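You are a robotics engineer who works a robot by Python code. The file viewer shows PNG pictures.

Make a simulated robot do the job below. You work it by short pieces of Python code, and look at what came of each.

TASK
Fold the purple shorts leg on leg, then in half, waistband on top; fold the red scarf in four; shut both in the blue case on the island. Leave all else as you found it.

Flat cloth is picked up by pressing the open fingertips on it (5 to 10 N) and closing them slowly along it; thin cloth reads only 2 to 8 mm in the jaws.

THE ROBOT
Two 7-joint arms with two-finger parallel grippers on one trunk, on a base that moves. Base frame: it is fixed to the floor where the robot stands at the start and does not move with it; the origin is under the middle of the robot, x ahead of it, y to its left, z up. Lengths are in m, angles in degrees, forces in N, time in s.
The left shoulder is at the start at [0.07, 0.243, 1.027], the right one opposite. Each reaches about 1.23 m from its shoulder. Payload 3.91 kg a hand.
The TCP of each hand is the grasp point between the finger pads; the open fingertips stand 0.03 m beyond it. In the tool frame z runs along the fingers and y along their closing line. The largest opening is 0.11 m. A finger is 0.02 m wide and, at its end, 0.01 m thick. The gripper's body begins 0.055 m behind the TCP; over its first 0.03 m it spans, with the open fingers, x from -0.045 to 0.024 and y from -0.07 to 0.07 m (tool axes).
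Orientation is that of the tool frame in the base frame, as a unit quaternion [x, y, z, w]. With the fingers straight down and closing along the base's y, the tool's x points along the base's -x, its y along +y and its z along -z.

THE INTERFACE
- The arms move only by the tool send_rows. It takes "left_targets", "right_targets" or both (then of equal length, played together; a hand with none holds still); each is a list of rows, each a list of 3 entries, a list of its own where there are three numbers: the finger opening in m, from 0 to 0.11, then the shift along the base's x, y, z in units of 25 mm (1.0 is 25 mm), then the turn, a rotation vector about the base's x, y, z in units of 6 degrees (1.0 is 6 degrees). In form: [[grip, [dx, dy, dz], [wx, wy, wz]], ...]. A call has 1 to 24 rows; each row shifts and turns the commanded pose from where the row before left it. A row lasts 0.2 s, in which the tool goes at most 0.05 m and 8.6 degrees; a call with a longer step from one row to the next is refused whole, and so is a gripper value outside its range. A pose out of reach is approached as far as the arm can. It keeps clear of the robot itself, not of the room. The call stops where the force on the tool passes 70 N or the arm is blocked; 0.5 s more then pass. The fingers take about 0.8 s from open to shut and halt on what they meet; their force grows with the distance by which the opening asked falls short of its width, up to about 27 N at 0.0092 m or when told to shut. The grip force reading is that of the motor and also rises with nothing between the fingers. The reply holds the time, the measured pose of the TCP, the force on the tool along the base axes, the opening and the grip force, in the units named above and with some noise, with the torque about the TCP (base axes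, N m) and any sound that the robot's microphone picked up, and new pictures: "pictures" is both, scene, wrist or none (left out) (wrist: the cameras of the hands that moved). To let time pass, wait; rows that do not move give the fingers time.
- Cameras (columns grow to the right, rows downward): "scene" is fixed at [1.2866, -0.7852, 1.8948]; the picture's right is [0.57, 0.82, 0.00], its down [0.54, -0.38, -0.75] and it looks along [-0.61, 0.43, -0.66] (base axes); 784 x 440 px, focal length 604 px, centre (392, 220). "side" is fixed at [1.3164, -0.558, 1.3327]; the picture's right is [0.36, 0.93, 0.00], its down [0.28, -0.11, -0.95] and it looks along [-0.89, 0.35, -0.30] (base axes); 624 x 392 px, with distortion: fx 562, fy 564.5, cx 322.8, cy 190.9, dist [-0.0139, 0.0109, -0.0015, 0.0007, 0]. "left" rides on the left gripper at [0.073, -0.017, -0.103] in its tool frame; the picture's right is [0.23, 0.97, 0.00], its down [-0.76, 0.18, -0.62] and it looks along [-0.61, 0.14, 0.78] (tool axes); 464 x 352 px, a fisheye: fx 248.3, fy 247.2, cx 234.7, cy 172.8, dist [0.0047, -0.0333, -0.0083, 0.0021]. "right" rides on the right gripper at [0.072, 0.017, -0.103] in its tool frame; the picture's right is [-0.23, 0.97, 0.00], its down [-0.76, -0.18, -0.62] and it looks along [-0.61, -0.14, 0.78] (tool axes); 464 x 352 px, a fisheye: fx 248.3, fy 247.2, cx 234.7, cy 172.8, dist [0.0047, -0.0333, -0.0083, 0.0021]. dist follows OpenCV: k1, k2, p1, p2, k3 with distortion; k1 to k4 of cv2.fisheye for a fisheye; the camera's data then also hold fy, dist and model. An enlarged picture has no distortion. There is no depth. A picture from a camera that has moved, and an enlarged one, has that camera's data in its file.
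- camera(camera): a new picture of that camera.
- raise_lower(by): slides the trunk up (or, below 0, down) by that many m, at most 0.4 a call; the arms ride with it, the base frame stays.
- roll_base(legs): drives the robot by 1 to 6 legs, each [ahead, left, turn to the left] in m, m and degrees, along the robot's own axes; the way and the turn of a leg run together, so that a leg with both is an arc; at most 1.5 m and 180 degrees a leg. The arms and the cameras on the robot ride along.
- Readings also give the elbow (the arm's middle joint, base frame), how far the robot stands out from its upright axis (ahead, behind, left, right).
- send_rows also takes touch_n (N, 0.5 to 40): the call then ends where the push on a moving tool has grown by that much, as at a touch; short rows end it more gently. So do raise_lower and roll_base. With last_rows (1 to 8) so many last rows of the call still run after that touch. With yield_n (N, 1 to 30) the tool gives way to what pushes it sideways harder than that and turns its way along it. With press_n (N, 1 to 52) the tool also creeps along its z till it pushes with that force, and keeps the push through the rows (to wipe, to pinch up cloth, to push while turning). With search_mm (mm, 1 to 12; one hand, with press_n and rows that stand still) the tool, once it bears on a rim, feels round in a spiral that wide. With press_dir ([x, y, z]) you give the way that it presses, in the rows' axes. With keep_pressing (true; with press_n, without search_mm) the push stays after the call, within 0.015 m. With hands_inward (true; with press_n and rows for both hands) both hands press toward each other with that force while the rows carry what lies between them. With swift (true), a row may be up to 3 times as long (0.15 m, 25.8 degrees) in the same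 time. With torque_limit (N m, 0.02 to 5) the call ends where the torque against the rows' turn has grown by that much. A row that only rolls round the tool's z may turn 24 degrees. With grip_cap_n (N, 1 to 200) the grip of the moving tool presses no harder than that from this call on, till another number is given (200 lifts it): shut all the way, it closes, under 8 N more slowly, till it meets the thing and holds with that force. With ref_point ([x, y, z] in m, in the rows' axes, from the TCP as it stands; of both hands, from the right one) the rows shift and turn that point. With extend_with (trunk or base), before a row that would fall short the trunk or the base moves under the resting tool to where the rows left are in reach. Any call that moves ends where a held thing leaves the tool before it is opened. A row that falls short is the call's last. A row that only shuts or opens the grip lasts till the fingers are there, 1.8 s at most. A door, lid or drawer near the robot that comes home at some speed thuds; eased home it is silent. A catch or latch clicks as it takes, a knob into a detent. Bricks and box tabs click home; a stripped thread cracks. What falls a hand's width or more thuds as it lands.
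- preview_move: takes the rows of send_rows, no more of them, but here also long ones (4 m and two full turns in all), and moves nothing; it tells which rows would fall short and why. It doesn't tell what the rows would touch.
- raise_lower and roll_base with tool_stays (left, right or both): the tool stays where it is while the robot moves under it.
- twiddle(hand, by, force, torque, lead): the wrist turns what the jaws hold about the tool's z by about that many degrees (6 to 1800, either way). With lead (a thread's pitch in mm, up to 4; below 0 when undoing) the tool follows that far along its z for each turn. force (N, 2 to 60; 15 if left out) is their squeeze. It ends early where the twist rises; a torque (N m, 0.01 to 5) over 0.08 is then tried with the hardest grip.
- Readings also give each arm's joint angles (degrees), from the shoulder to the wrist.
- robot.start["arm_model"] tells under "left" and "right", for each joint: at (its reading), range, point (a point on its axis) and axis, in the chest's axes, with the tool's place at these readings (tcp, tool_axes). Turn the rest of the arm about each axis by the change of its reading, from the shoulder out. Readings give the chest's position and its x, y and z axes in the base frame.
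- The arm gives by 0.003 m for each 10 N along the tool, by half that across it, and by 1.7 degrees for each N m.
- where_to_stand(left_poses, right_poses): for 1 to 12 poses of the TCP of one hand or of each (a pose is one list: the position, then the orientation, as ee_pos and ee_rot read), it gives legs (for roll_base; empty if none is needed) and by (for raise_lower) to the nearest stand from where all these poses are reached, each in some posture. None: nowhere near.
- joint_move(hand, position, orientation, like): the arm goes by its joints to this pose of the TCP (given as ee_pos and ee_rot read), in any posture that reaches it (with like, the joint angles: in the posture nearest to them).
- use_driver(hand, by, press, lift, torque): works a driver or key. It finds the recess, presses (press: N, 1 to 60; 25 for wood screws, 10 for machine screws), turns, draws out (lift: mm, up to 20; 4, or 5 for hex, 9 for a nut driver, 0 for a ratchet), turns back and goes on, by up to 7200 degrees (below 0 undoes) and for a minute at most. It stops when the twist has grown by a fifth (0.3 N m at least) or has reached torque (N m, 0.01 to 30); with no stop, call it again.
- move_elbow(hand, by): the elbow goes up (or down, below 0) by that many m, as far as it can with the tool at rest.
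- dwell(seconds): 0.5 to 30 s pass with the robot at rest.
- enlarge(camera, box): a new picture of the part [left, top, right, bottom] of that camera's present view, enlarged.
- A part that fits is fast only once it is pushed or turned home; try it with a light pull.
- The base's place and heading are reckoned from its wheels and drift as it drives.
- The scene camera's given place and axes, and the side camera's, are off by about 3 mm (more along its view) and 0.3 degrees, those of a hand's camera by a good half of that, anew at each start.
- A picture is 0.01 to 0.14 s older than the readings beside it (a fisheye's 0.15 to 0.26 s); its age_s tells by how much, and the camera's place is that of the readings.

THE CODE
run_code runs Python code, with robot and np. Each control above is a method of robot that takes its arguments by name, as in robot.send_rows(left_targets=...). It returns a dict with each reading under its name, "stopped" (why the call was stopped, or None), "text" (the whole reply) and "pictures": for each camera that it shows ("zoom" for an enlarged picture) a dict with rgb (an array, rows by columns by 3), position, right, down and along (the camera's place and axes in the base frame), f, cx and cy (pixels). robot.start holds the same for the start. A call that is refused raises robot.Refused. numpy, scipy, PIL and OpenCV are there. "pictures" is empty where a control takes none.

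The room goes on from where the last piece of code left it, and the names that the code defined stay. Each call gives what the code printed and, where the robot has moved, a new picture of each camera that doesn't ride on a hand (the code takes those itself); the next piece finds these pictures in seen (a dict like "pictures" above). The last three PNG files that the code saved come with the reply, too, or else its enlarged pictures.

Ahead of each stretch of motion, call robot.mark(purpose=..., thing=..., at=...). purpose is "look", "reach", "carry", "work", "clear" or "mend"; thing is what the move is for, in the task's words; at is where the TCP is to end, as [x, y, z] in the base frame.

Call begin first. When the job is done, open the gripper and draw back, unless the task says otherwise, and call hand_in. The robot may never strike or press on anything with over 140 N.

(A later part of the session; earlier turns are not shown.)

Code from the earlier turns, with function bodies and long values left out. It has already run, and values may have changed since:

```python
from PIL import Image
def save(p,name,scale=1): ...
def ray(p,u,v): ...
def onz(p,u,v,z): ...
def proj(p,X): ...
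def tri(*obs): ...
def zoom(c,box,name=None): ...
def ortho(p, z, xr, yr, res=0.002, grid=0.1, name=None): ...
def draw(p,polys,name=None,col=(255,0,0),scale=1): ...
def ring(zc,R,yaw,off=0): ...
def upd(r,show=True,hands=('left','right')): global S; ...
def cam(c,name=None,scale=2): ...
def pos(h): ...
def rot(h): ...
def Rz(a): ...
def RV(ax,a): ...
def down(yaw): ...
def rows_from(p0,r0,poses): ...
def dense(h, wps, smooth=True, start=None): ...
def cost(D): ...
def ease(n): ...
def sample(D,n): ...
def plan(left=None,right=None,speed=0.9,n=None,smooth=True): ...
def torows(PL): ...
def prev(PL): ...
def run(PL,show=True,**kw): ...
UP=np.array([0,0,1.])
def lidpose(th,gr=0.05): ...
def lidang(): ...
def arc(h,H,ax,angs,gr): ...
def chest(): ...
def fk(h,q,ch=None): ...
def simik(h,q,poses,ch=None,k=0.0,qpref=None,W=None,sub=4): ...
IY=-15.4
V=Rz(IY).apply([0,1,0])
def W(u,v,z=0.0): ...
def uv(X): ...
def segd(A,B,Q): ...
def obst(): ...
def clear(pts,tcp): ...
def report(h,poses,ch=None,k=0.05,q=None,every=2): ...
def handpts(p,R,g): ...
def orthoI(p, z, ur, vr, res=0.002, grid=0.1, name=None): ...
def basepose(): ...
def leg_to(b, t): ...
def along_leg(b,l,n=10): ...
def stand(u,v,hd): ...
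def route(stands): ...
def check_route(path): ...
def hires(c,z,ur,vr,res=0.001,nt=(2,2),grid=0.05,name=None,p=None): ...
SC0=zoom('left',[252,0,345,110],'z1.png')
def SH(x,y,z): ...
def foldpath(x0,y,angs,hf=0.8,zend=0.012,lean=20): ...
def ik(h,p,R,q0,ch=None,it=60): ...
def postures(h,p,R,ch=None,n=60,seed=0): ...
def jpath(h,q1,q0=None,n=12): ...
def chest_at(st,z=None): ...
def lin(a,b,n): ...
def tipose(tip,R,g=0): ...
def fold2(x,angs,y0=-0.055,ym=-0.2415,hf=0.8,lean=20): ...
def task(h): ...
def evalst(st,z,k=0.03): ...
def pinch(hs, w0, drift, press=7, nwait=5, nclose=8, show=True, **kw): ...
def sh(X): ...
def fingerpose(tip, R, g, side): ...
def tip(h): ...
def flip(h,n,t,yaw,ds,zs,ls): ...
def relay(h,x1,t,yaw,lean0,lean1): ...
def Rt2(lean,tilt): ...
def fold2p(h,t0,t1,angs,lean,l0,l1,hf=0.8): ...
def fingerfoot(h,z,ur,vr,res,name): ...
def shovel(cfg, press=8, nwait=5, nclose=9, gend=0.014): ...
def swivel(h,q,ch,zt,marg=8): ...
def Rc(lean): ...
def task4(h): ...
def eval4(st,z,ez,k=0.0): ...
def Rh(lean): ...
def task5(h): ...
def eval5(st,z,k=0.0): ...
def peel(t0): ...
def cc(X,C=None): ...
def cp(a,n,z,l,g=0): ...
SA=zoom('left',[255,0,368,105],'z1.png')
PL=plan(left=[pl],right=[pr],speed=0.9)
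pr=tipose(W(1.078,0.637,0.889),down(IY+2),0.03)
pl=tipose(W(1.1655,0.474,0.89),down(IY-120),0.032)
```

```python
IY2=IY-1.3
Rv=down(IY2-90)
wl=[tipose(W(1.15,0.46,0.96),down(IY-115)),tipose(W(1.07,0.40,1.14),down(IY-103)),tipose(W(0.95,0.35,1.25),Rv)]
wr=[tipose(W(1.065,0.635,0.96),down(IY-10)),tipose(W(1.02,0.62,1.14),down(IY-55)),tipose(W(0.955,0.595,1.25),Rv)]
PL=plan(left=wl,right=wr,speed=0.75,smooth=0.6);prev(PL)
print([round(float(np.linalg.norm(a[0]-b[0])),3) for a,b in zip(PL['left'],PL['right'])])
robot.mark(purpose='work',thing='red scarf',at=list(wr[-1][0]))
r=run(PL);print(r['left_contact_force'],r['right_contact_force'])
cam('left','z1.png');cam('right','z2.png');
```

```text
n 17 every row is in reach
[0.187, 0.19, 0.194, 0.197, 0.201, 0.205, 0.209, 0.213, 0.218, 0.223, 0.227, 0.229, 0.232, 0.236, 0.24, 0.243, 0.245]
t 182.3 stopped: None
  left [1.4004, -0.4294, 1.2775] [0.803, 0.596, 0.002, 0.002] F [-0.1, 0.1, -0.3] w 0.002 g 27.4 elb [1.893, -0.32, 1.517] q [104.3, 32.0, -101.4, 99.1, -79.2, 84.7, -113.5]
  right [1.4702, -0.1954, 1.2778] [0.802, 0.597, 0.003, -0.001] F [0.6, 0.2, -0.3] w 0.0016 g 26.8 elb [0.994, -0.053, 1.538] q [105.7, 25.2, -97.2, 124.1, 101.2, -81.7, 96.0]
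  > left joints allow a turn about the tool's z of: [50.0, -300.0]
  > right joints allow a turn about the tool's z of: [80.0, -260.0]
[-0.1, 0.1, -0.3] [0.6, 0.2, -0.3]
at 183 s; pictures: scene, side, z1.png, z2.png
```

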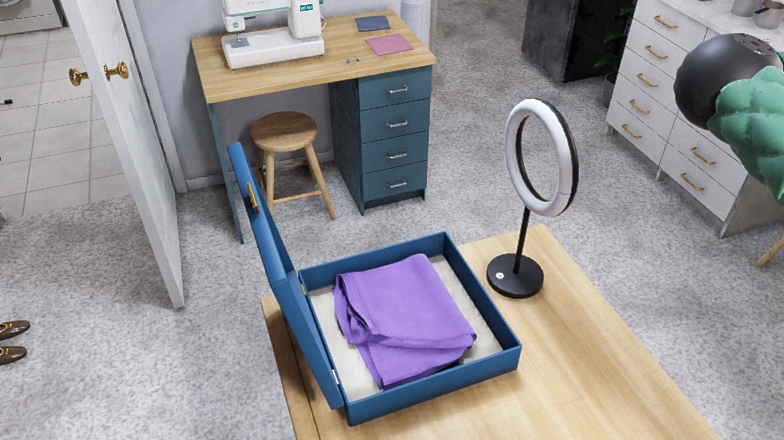

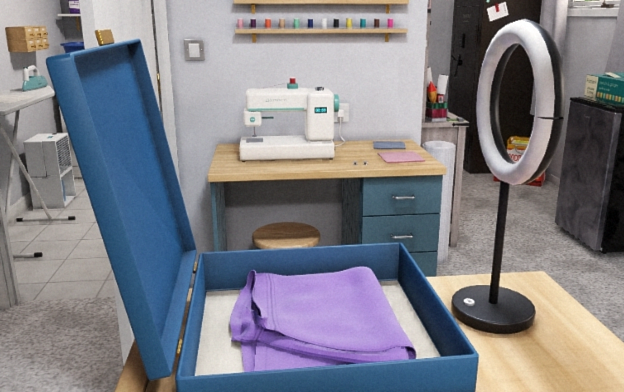

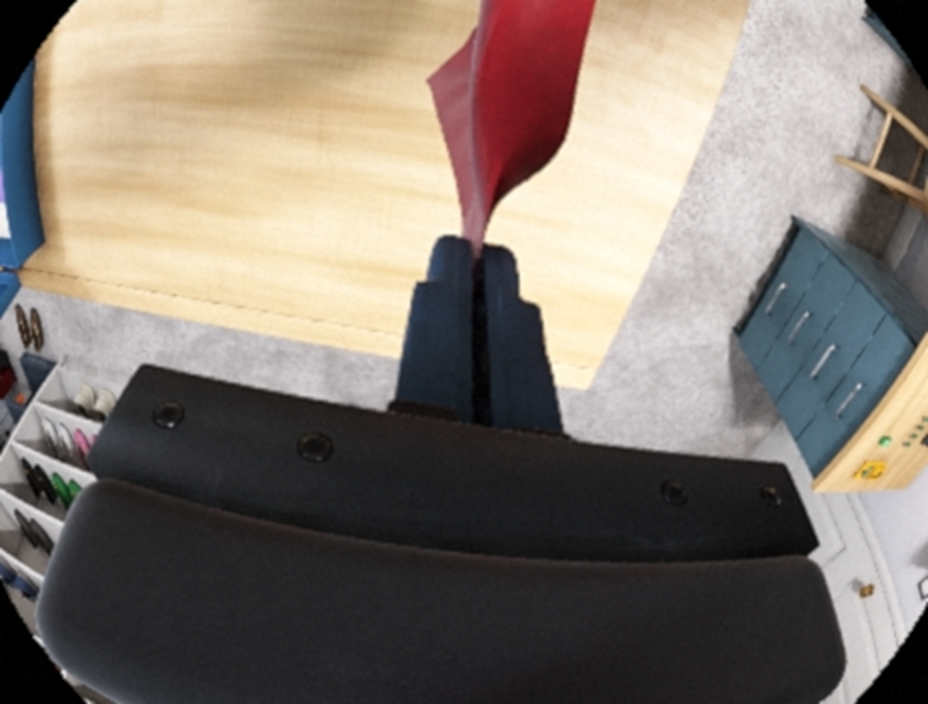

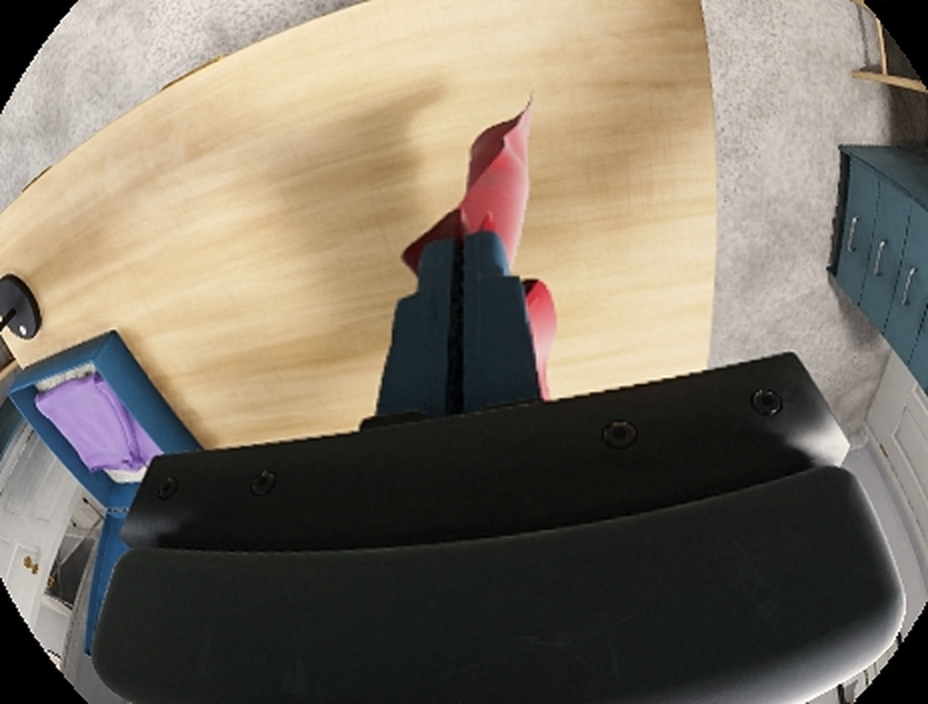

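```python
HL=zoom('left',[180,0,320,140],'z1.png');HR=zoom('right',[160,30,320,200],'z2.png')
pL=cam('left');pR=cam('right')
X,e=tri((pL,428/2,80/2),(pR,402/2,258/2));print(uv(X),e,uv(tip('left')),uv(tip('right')))
print(uv(onz(pR,532/2,95/2,X[2])))
```

```text
[0.8658 0.3765 0.8439] [0.0544, 0.0544] [0.9496 0.3503 1.2475] [0.9547 0.5946 1.2478]
[1.0163 0.5669 0.8439]
at 184 s; pictures: z1.png, z2.png
```

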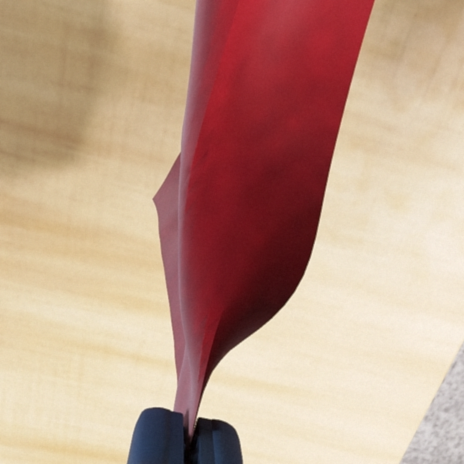

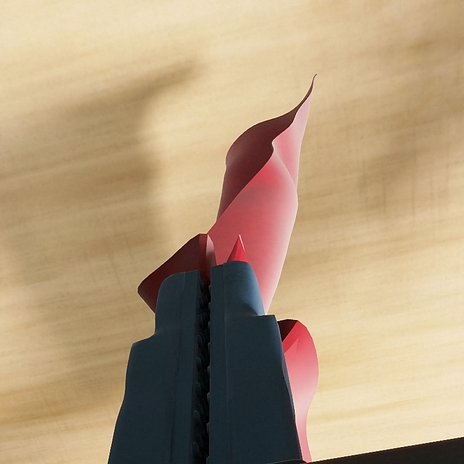

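```python
U2=Rz(IY2).apply([1,0,0]);V2=Rz(IY2).apply([0,1,0])
robot.mark(purpose='work',thing='red scarf',at=list(pos('right')+0.01*V2))
r=run(plan(left=[(pos('left')-0.011*V2,Rv,0)],right=[(pos('right')+0.011*V2,Rv,0)],n=4),touch_n=2.5)
print(np.linalg.norm(tip('left')-tip('right')))
HL=zoom('left',[180,0,320,140],'z1.png');HR=zoom('right',[160,30,320,200],'z2.png')
```

```text
t 185.1 stopped: stopped in row 4 (right hand): the force on the tool changed by as much as was asked; the commanded pose now lies on the row's line, as far along as the tool got
  left [1.3994, -0.4367, 1.2779] [0.801, 0.599, 0.003, -0.001] F [0.0, 0.7, -0.5] w 0.002 g 26.8 elb [1.891, -0.321, 1.515] q [104.0, 31.8, -101.2, 98.0, -79.1, 84.8, -113.9]
  right [1.4718, -0.1889, 1.2774] [0.802, 0.598, 0.002, 0.0] F [0.3, 0.0, 0.3] w 0.0016 g 26.8 elb [0.994, -0.053, 1.538] q [105.7, 25.2, -97.1, 124.9, 101.1, -81.7, 96.7]
  > left joints allow a turn about the tool's z of: [50.0, -300.0]
  > right joints allow a turn about the tool's z of: [80.0, -270.0]
  > stopped in row 4 (right hand): the force on the tool changed by as much as was asked; the commanded pose now lies on the row's line, as far along as the tool got
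0.25807639996150483
at 186 s; pictures: scene, side, z1.png, z2.png
```

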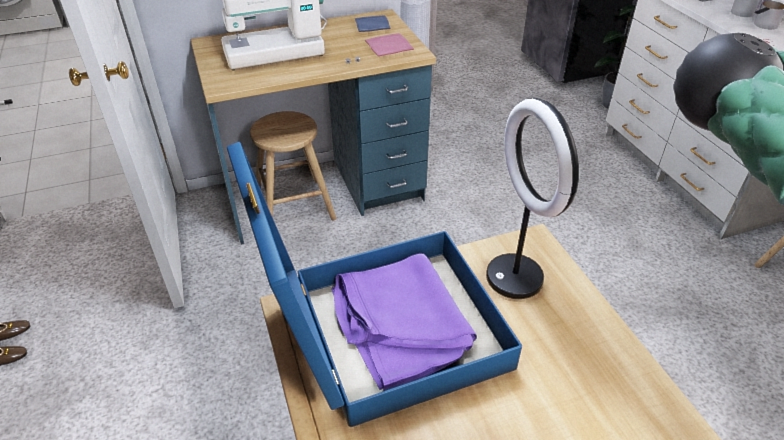

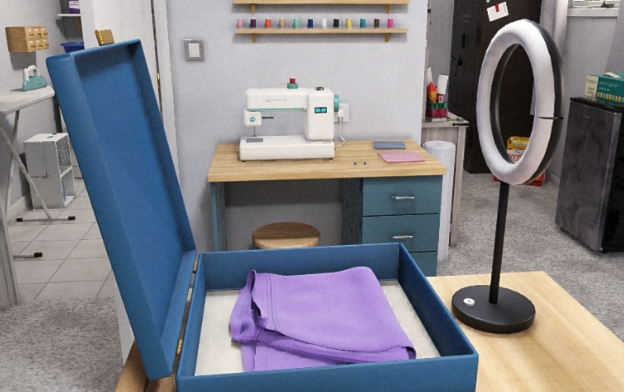

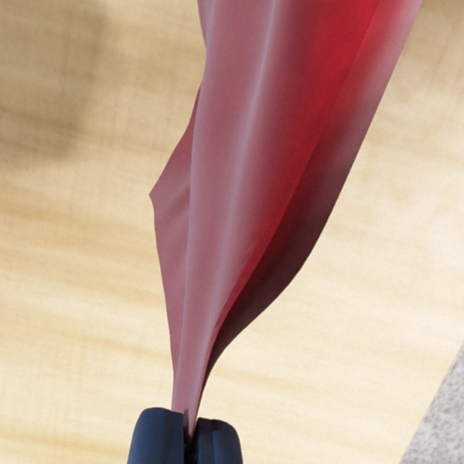

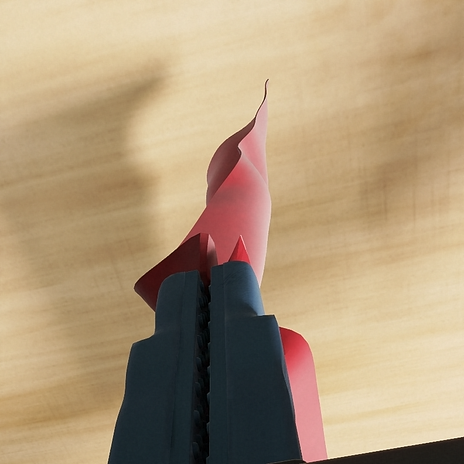

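```python
bL=tip('left');bR=tip('right');bL=bL+0.0015*V2;bR=bR-0.0015*V2;bL[2]=bR[2]=0
def Rz1(l): return RV(V2,l)*Rv
def both(seq,g=0.0,**kw):
    return plan(left=[tipose(bL+d*U2+z*UP,Rz1(l),g) for d,z,l in seq],right=[tipose(bR+d*U2+z*UP,Rz1(l),g) for d,z,l in seq],**kw)
PL=both([(0.0,1.175,-4),(-0.03,1.14,-8),(-0.12,1.06,-12),(-0.225,0.98,-12)],speed=0.5,smooth=0.35)
prev(PL);report('right',PL['right'],k=0,every=5)
robot.mark(purpose='work',thing='red scarf',at=list(PL['right'][-1][0]))
r=run(PL)
hires('left',0.882,(0.66,1.0),(0.24,0.48),0.0005,(2,1),grid=0.02,name='o1.png');hires('right',0.882,(0.66,1.0),(0.36,0.70),0.0005,(2,2),grid=0.02,name='o2.png');cam('right','z1.png');
```

```text
n 17 every row is in reach
0 [104.  26. -98. 125. 100. -81.  96.] elb [0.46 0.6  1.53] err 0.0 0.0 {'ring': np.float64(0.263), 'lid': np.float64(0.557)}
5 [  96.   33. -103.  128.   87.  -71.   94.] elb [0.4  0.62 1.45] err 0.0 0.0 {'ring': np.float64(0.172), 'lid': np.float64(0.544)}
10 [  91.   45. -108.  131.   79.  -64.   86.] elb [0.31 0.68 1.4 ] err 0.0 0.0 {'ring': np.float64(0.113), 'lid': np.float64(0.578)}
15 [  87.   54. -113.  129.   74.  -59.   76.] elb [0.25 0.75 1.37] err 0.0 0.0 {'ring': np.float64(0.135), 'lid': np.float64(0.57)}
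16 [  87.   55. -114.  129.   74.  -59.   75.] elb [0.24 0.76 1.37] err 0.0 0.0 {'ring': np.float64(0.136), 'lid': np.float64(0.565)}
t 190.6 stopped: None
  left [1.1779, -0.3683, 1.0086] [0.798, 0.594, 0.059, 0.085] F [-0.6, 0.5, -0.4] w 0.0021 g 26.6 elb [1.618, -0.311, 1.376] q [88.2, 2.7, -110.5, 75.4, -90.7, 80.6, -105.2]
  right [1.2503, -0.1237, 1.0099] [0.8, 0.592, 0.06, 0.084] F [-0.2, 0.4, 0.0] w 0.0016 g 27.4 elb [0.827, 0.156, 1.372] q [86.8, 54.5, -113.5, 130.1, 72.8, -60.1, 77.3]
  > left joints allow a turn about the tool's z of: [60.0, -280.0]
  > right joints allow a turn about the tool's z of: [100.0, -250.0]
at 191 s; pictures: scene, side, o1.png, o2.png, z1.png
```

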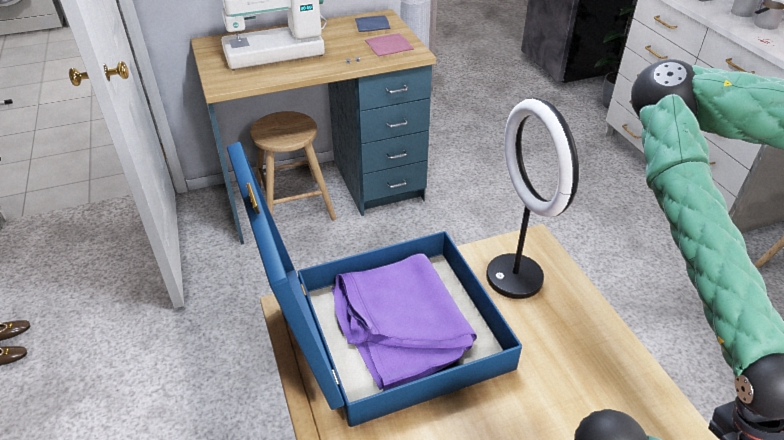

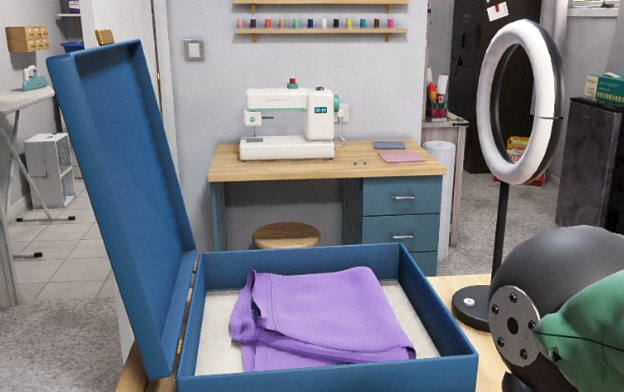

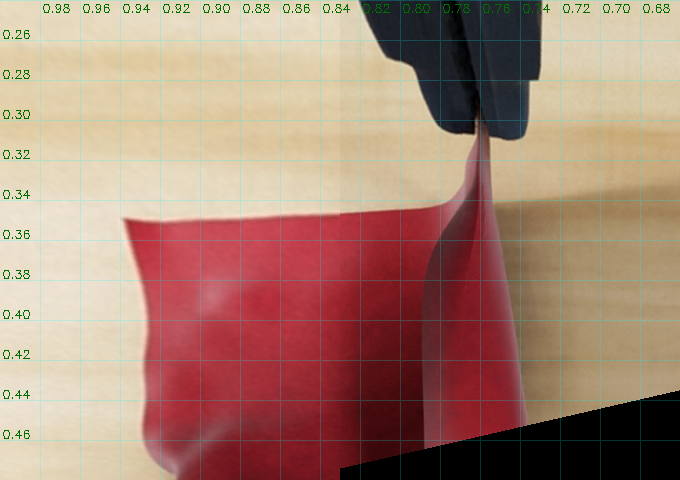

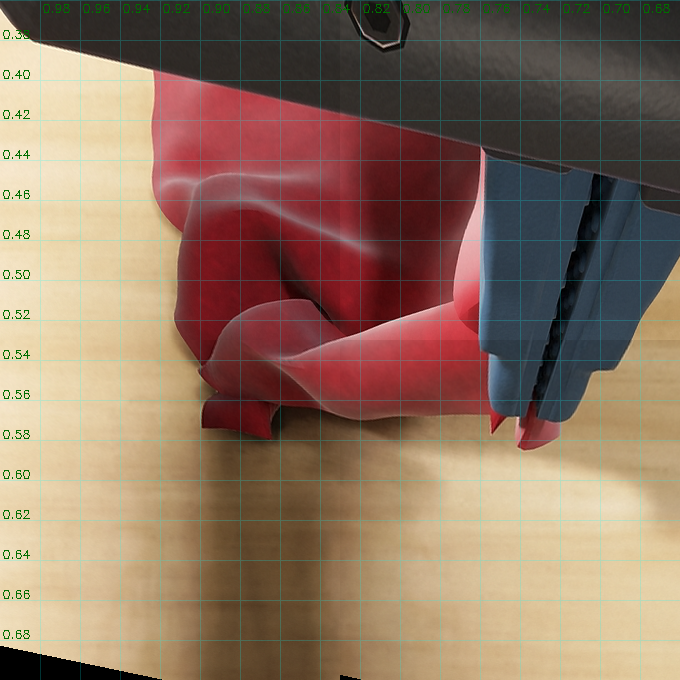

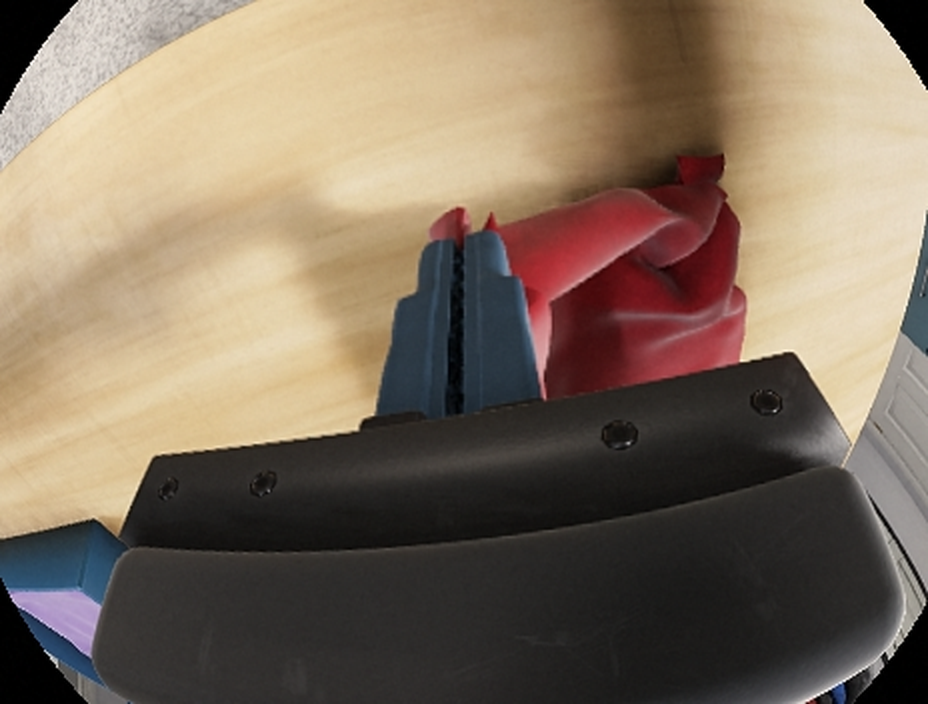

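```python
PL=both([(-0.27,0.93,-24),(-0.30,0.90,-33),(-0.312,0.893,-36)],speed=0.45,smooth=0.3)
prev(PL);report('right',PL['right'],k=0,every=3)
robot.mark(purpose='work',thing='red scarf',at=list(PL['right'][-1][0]))
r=run(PL)
cam('left','z1.png');cam('right','z2.png');
```

```text
n 8 every row is in reach
0 [  86.   56. -114.  129.   74.  -58.   75.] elb [0.23 0.76 1.37] err 0.0 0.0 {'ring': np.float64(0.134), 'lid': np.float64(0.561)}
3 [  81.   62. -115.  125.   79.  -45.   60.] elb [0.2  0.82 1.35] err 0.0 0.0 {'ring': np.float64(0.141), 'lid': np.float64(0.523)}
6 [  76.   67. -114.  119.   95.  -35.   37.] elb [0.18 0.87 1.33] err 0.0 0.0 {'ring': np.float64(0.136), 'lid': np.float64(0.489)}
7 [  75.   68. -113.  118.   99.  -34.   33.] elb [0.18 0.88 1.33] err 0.0 0.0 {'ring': np.float64(0.134), 'lid': np.float64(0.485)}
t 193.2 stopped: None
  left [1.0847, -0.3407, 0.9177] [0.763, 0.567, 0.185, 0.249] F [-0.8, 1.2, -1.1] w 0.0021 g 27.4 elb [1.431, -0.182, 1.278] q [77.0, -21.2, -117.8, 39.6, -96.0, 98.3, -114.7]
  right [1.1549, -0.0961, 0.9171] [0.764, 0.565, 0.183, 0.251] F [0.1, 0.0, 0.4] w 0.0016 g 27.4 elb [0.798, 0.29, 1.331] q [74.9, 68.1, -113.2, 119.5, 96.4, -34.0, 35.7]
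  > left joints allow a turn about the tool's z of: [50.0, -290.0]
  > right joints allow a turn about the tool's z of: [150.0, -200.0]
at 194 s; pictures: scene, side, z1.png, z2.png
```

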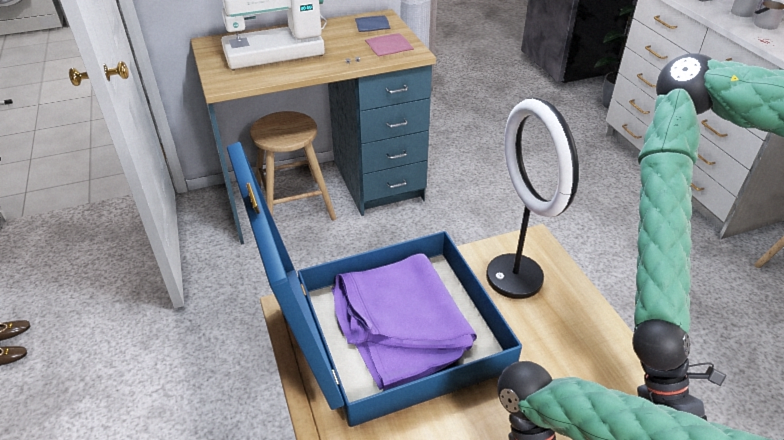

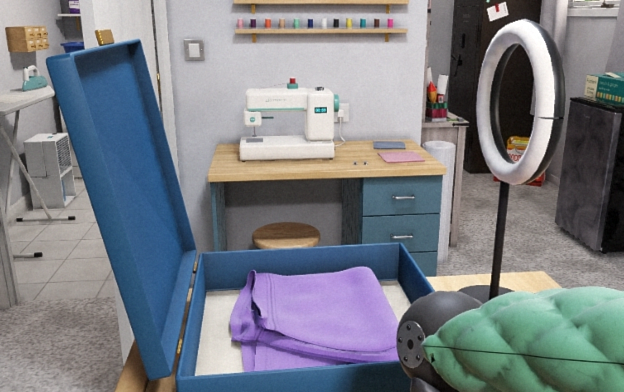

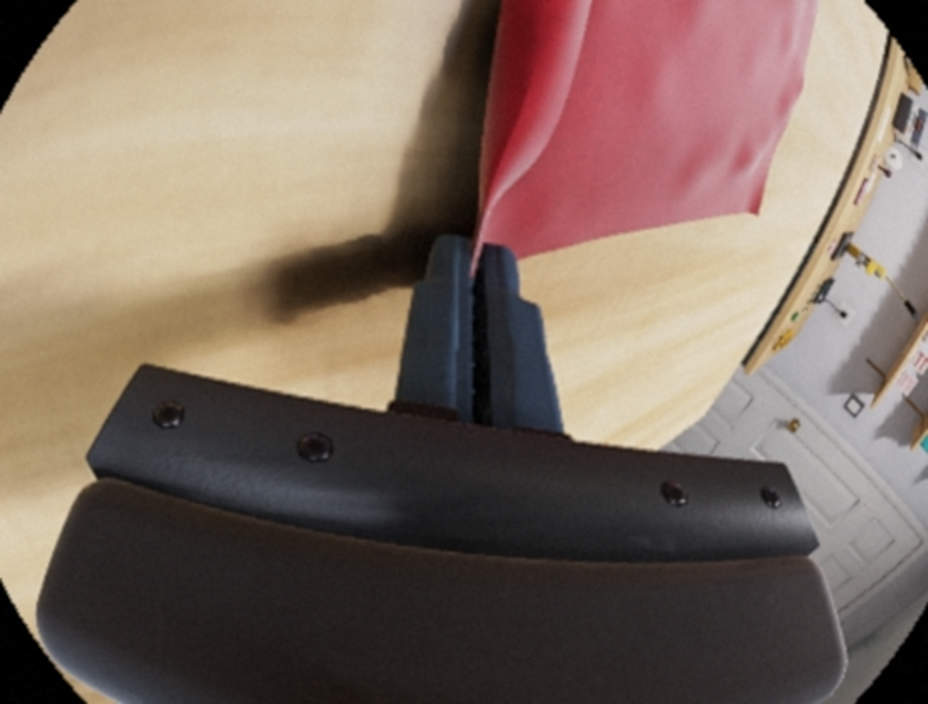

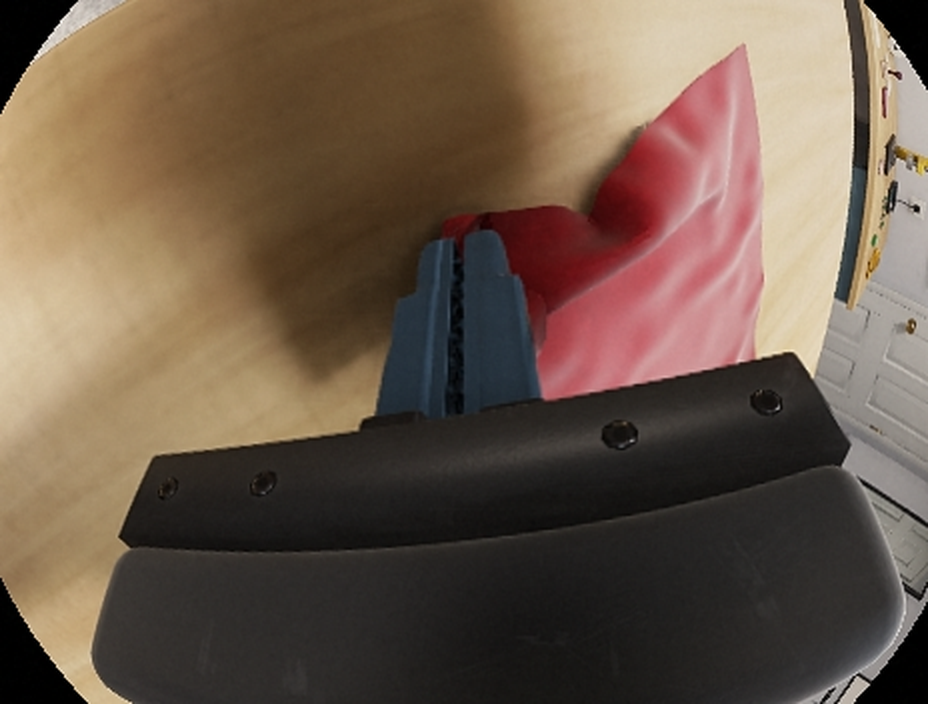

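```python
hires('left',0.882,(0.58,1.0),(0.26,0.56),0.0005,(2,1),grid=0.02,name='o1.png');hires('right',0.882,(0.58,1.0),(0.40,0.72),0.0005,(2,2),grid=0.02,name='o2.png');zoom('right',[190,10,390,200],'z1.png');print(uv(tip('left')),uv(tip('right')))
```

```text
[0.6392 0.3516 0.8935] [0.642  0.6058 0.8929]
at 194 s; pictures: o1.png, o2.png, z1.png
```

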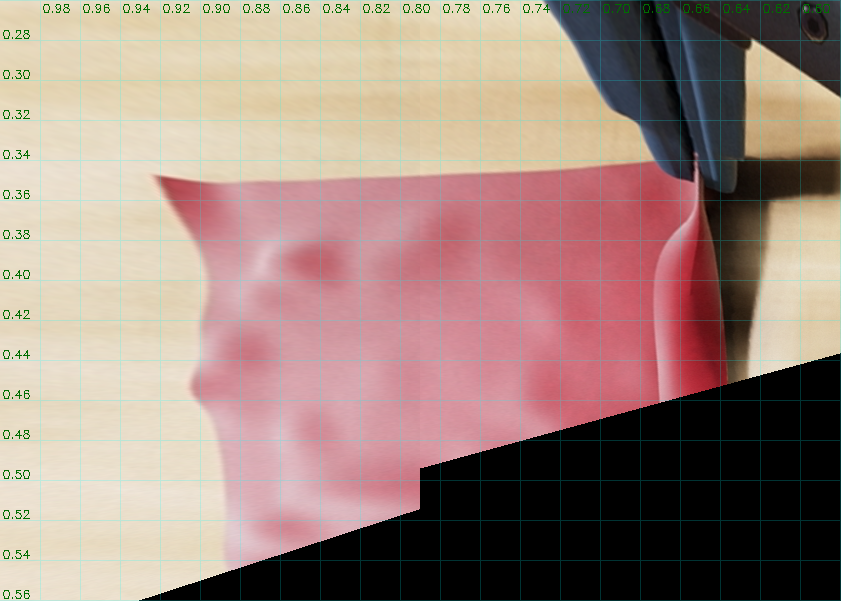

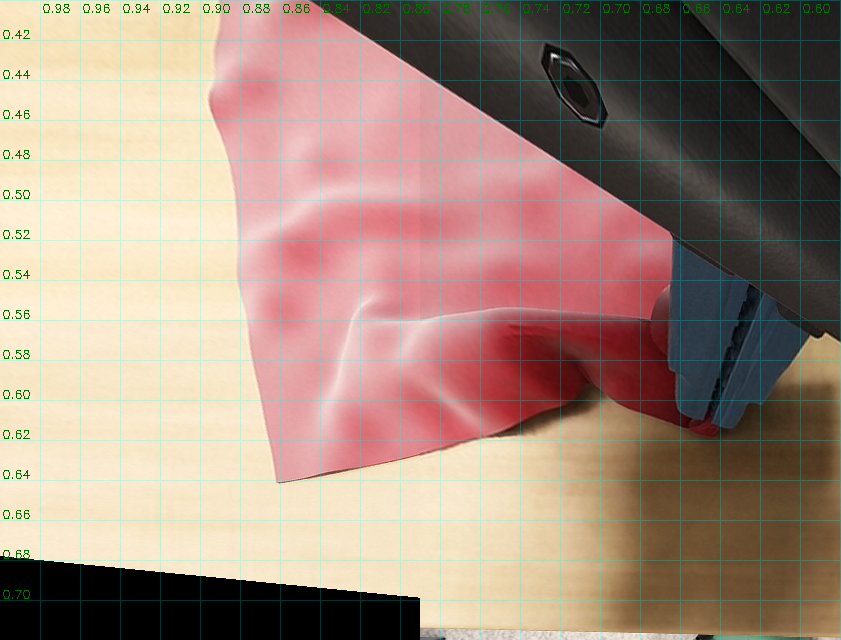

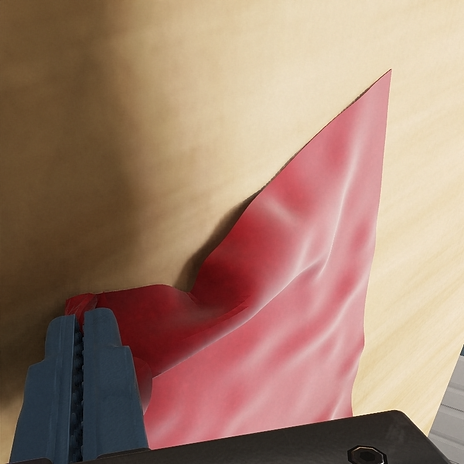

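```python
FY=IY+8.5;FU=Rz(FY).apply([1,0,0]);FV=Rz(FY).apply([0,1,0])
tl0=tip('left');tr0=tip('right');tl1=W(0.867,0.358,0.888);tr1=W(0.831,0.619,0.888)
def arcfold(t0,t1,angs,yaw0,yaw1,l0,l1,hf=0.8,over=0.012):
    out=[];a0=t0*[1,1,0];a1=t1*[1,1,0];rad=np.linalg.norm(a1-a0)/2;d=(a1-a0)/2/rad
    for a in angs:
        t=np.radians(a);s=a/180;yaw=yaw0+(yaw1-yaw0)*s;l=l0+(l1-l0)*min(s/0.7,1)
        out.append(tipose(a0+(a1+over*d-a0)*(1-np.cos(t))/2+UP*(t0[2]+(t1[2]-t0[2])*s+hf*rad*np.sin(t)),Rz(yaw)*RV([0,1,0],l)*down(-90),0.0))
    return out
an=ease(12)*156
PL={'left':arcfold(tl0,tl1,an,IY2,FY,-36,-10),'right':arcfold(tr0,tr1,an,IY2,FY,-36,-10)}
prev(PL)
robot.mark(purpose='work',thing='red scarf',at=list(tr1+0.03*UP))
r=run(PL);print(uv(tip('left')),uv(tip('right')))
hires('left',0.883,(0.70,0.98),(0.28,0.48),0.0004,(2,1),grid=0.02,name='o1.png');hires('right',0.883,(0.70,0.98),(0.48,0.70),0.0004,(2,1),grid=0.02,name='o2.png');cam('right','z1.png');
```

```text
n 12 every row is in reach
t 196.4 stopped: None
  left [1.3187, -0.3989, 0.9552] [0.753, 0.652, 0.061, 0.066] F [-0.2, 3.1, -0.2] w 0.002 g 27.2 elb [1.754, -0.335, 1.334] q [83.4, 17.4, -108.8, 85.9, -97.1, 78.9, -99.2]
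  right [1.3565, -0.1394, 0.9491] [0.752, 0.653, 0.059, 0.063] F [-0.4, -2.7, 0.0] w 0.0016 g 27.0 elb [0.894, 0.039, 1.329] q [81.9, 39.8, -115.0, 125.5, 67.5, -60.2, 81.0]
  > left joints allow a turn about the tool's z of: [70.0, -290.0]
  > right joints allow a turn about the tool's z of: [100.0, -260.0]
[0.8679 0.3589 0.9257] [0.8352 0.6191 0.9195]
at 196 s; pictures: scene, side, o1.png, o2.png, z1.png
```

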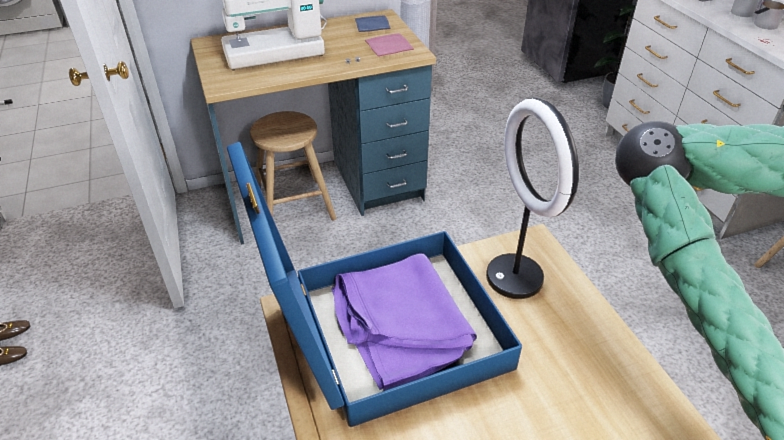

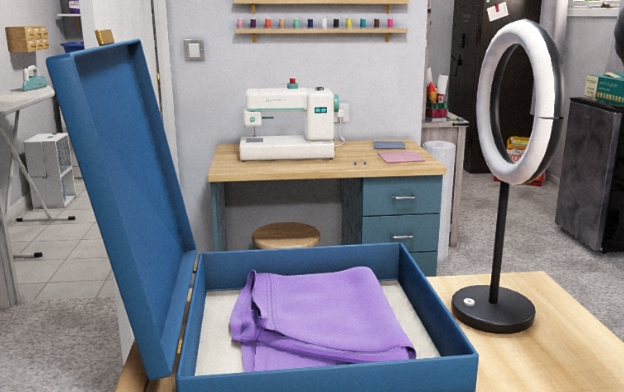

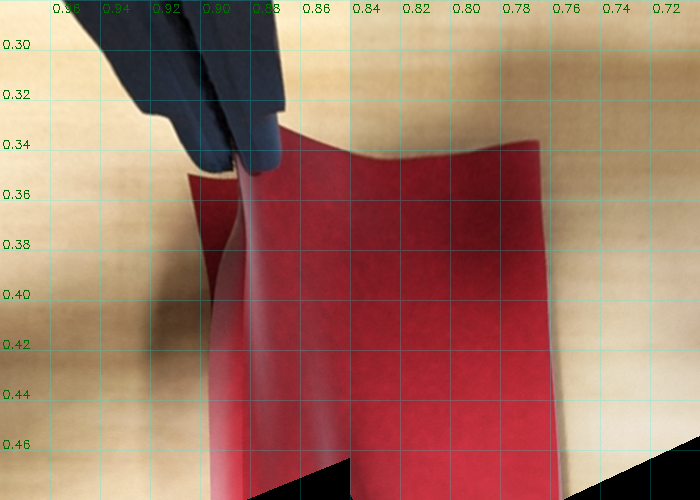

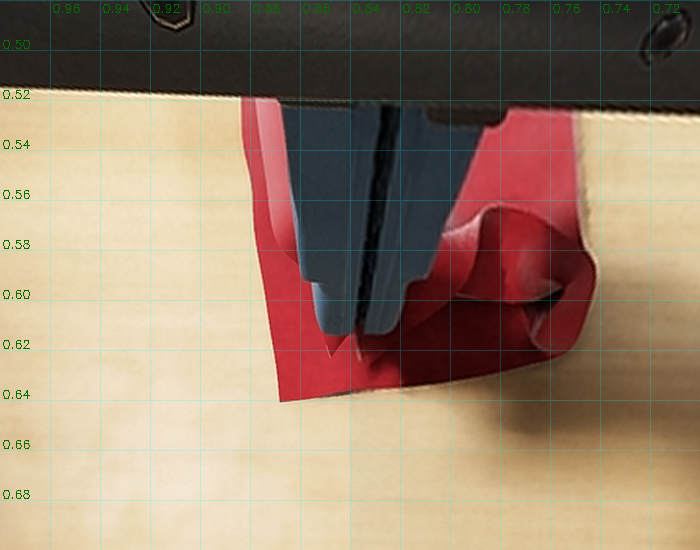

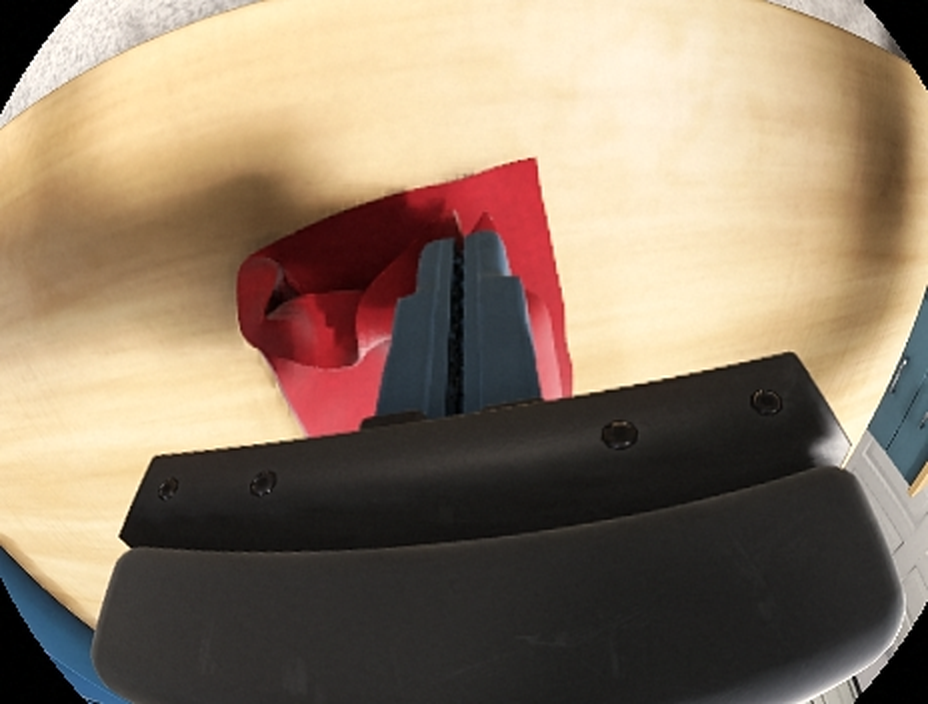

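```python
def Rf(l): return Rz(FY)*RV([0,1,0],l)*down(-90)
def rel(t1): return [tipose(t1+0.012*FU+0.022*UP,Rf(-10),0),tipose(t1+0.006*FU+0.009*UP,Rf(-9),0),tipose(t1+0.001*UP,Rf(-6),0),tipose(t1+0.001*UP,Rf(-4),0.016),tipose(t1+0.008*FU+0.003*UP,Rf(-3),0.032),tipose(t1+0.016*FU+0.008*UP,Rf(-2),0.042),tipose(t1+0.02*FU+0.025*UP,Rf(0),0.045),tipose(t1+0.015*FU+0.055*UP,Rf(0),0.045),tipose(t1+0.005*FU+0.085*UP,Rf(0),0.045),tipose(t1+0.10*UP,Rf(0),0.045)]
tl1=W(0.866,0.360,0.888);tr1=W(0.833,0.6175,0.888)
robot.mark(purpose='work',thing='red scarf',at=list(tr1+0.03*UP))
r=run({'left':rel(tl1),'right':rel(tr1)})
hires('left',0.884,(0.70,0.98),(0.28,0.48),0.0004,(2,1),grid=0.02,name='o1.png');hires('right',0.884,(0.70,0.98),(0.44,0.70),0.0004,(2,1),grid=0.02,name='o2.png');cam('right','z1.png');
```

```text
t 198.9 stopped: None
  left [1.3227, -0.3982, 1.0175] [0.748, 0.663, -0.001, 0.0] F [-0.1, 0.0, -0.3] w 0.0447 g 0.0 elb [1.807, -0.338, 1.354] q [85.2, 23.1, -104.0, 92.6, -96.0, 74.0, -98.0]
  right [1.3586, -0.1394, 1.0184] [0.748, 0.663, -0.001, 0.001] F [-0.1, 0.6, 0.0] w 0.0449 g 0.0 elb [0.912, 0.008, 1.383] q [89.0, 36.4, -114.2, 129.0, 72.5, -71.6, 84.7]
  > left joints allow a turn about the tool's z of: [70.0, -270.0]
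  > right joints allow a turn about the tool's z of: [90.0, -260.0]
at 199 s; pictures: scene, side, o1.png, o2.png, z1.png
```

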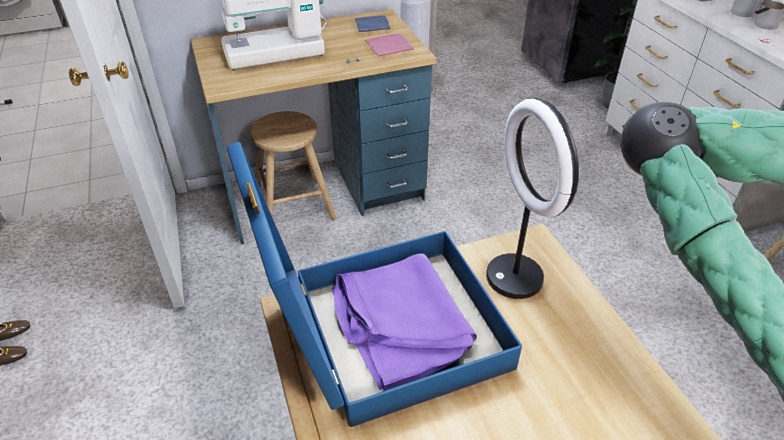

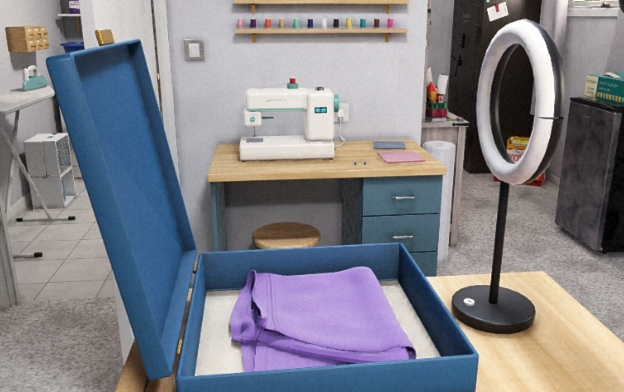

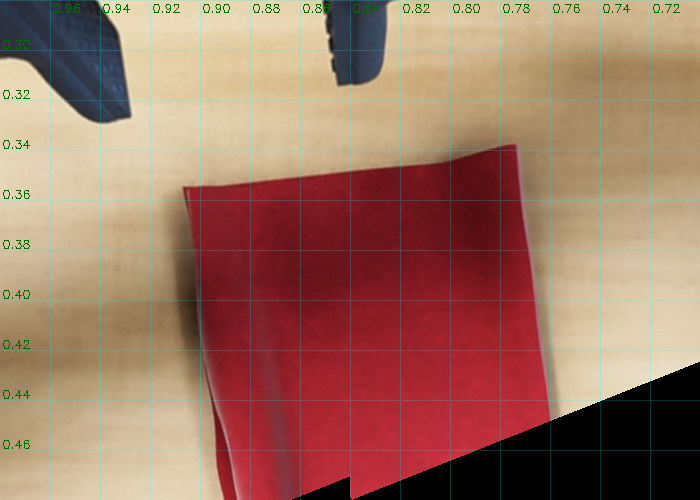

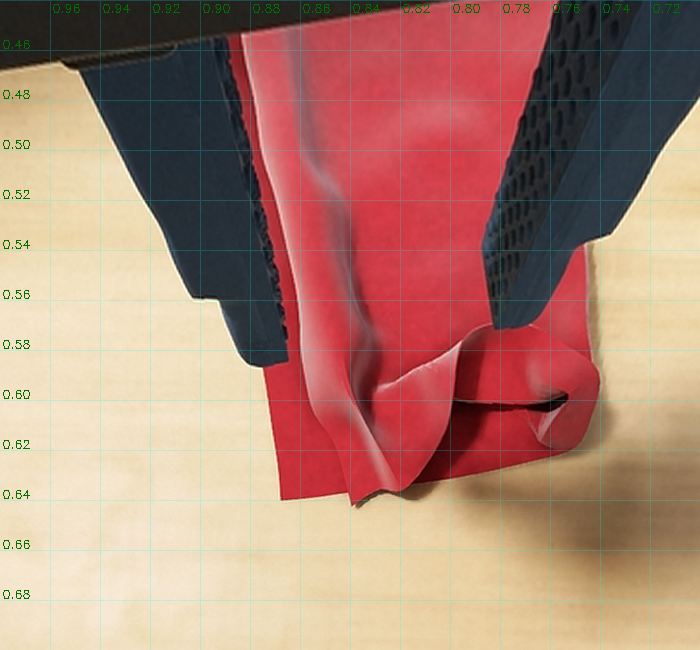

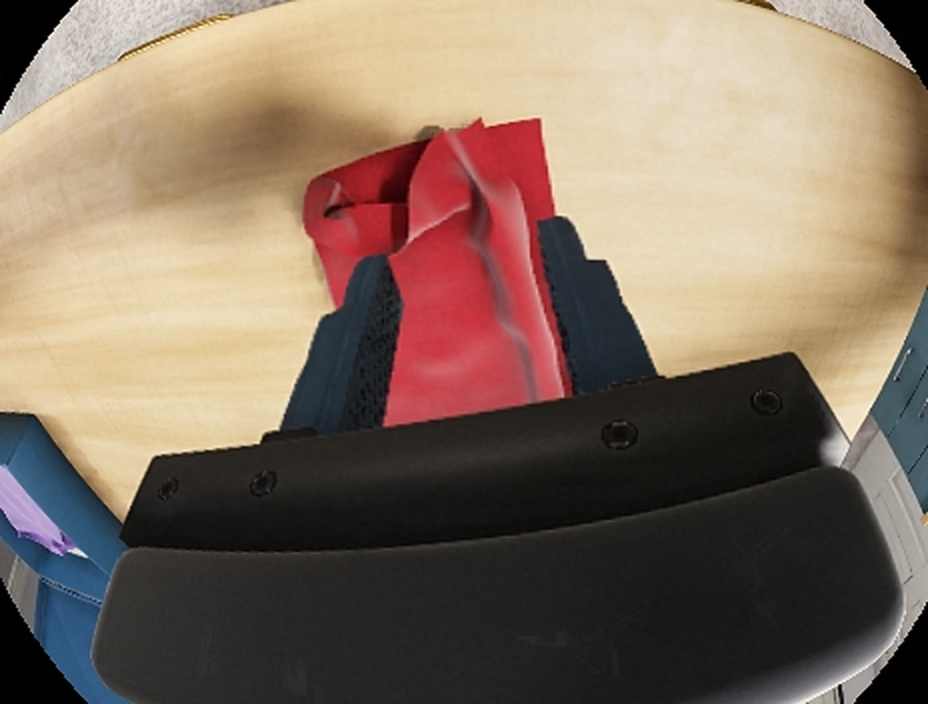

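```python
Q1=zoom('right',[145,50,280,150]);Image.fromarray(Q1['rgb']).resize((928,928),Image.LANCZOS).save('z1.png')
```

```text
at 199 s; pictures: z1.png
```

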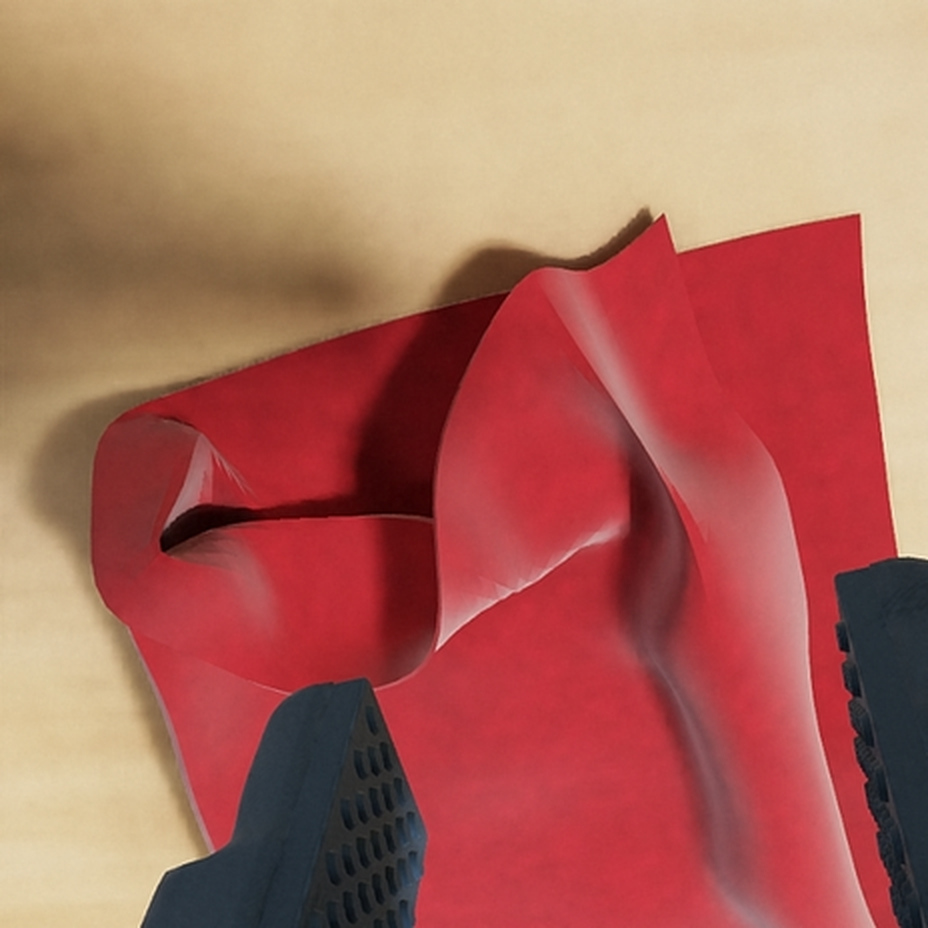

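```python
def Rp(lean,tilt): return Rz(FY)*RV([1,0,0],-tilt)*RV([0,1,0],lean)*down(0)
pr=fingerpose(W(0.787,0.553,0.93),Rp(0,-14),0.045,-1)
pl=tipose(W(0.95,0.57,0.985),Rp(16,0),0.04)
PL=plan(left=[pl],right=[pr],speed=0.85);prev(PL)
robot.mark(purpose='mend',thing='red scarf',at=list(pr[0]))
r=run(PL)
Q2=zoom('right',[150,40,360,220]);Image.fromarray(Q2['rgb']).resize((928,928),Image.LANCZOS).save('z1.png')
fingerfoot('right',0.884,(0.72,0.90),(0.51,0.67),0.00025,'o1.png')
```

```text
n 15 every row is in reach
t 203.1 stopped: None
  left [1.4671, -0.2188, 1.0139] [0.057, 0.989, 0.007, -0.137] F [0.6, -1.5, 0.3] w 0.0417 g 0.1 elb [2.009, -0.283, 1.296] q [75.2, 44.7, -99.3, 126.5, -112.9, 65.0, 6.3]
  right [1.3004, -0.1775, 0.9644] [0.059, 0.991, 0.122, 0.003] F [0.3, 0.5, 0.2] w 0.0449 g 0.1 elb [0.913, 0.007, 1.385] q [89.6, 36.1, -119.5, 115.7, 89.3, -69.0, -23.5]
  > left joints allow a turn about the tool's z of: [190.0, -200.0]
  > right joints allow a turn about the tool's z of: [190.0, -140.0]
at 203 s; pictures: scene, side, z1.png, o1.png
```

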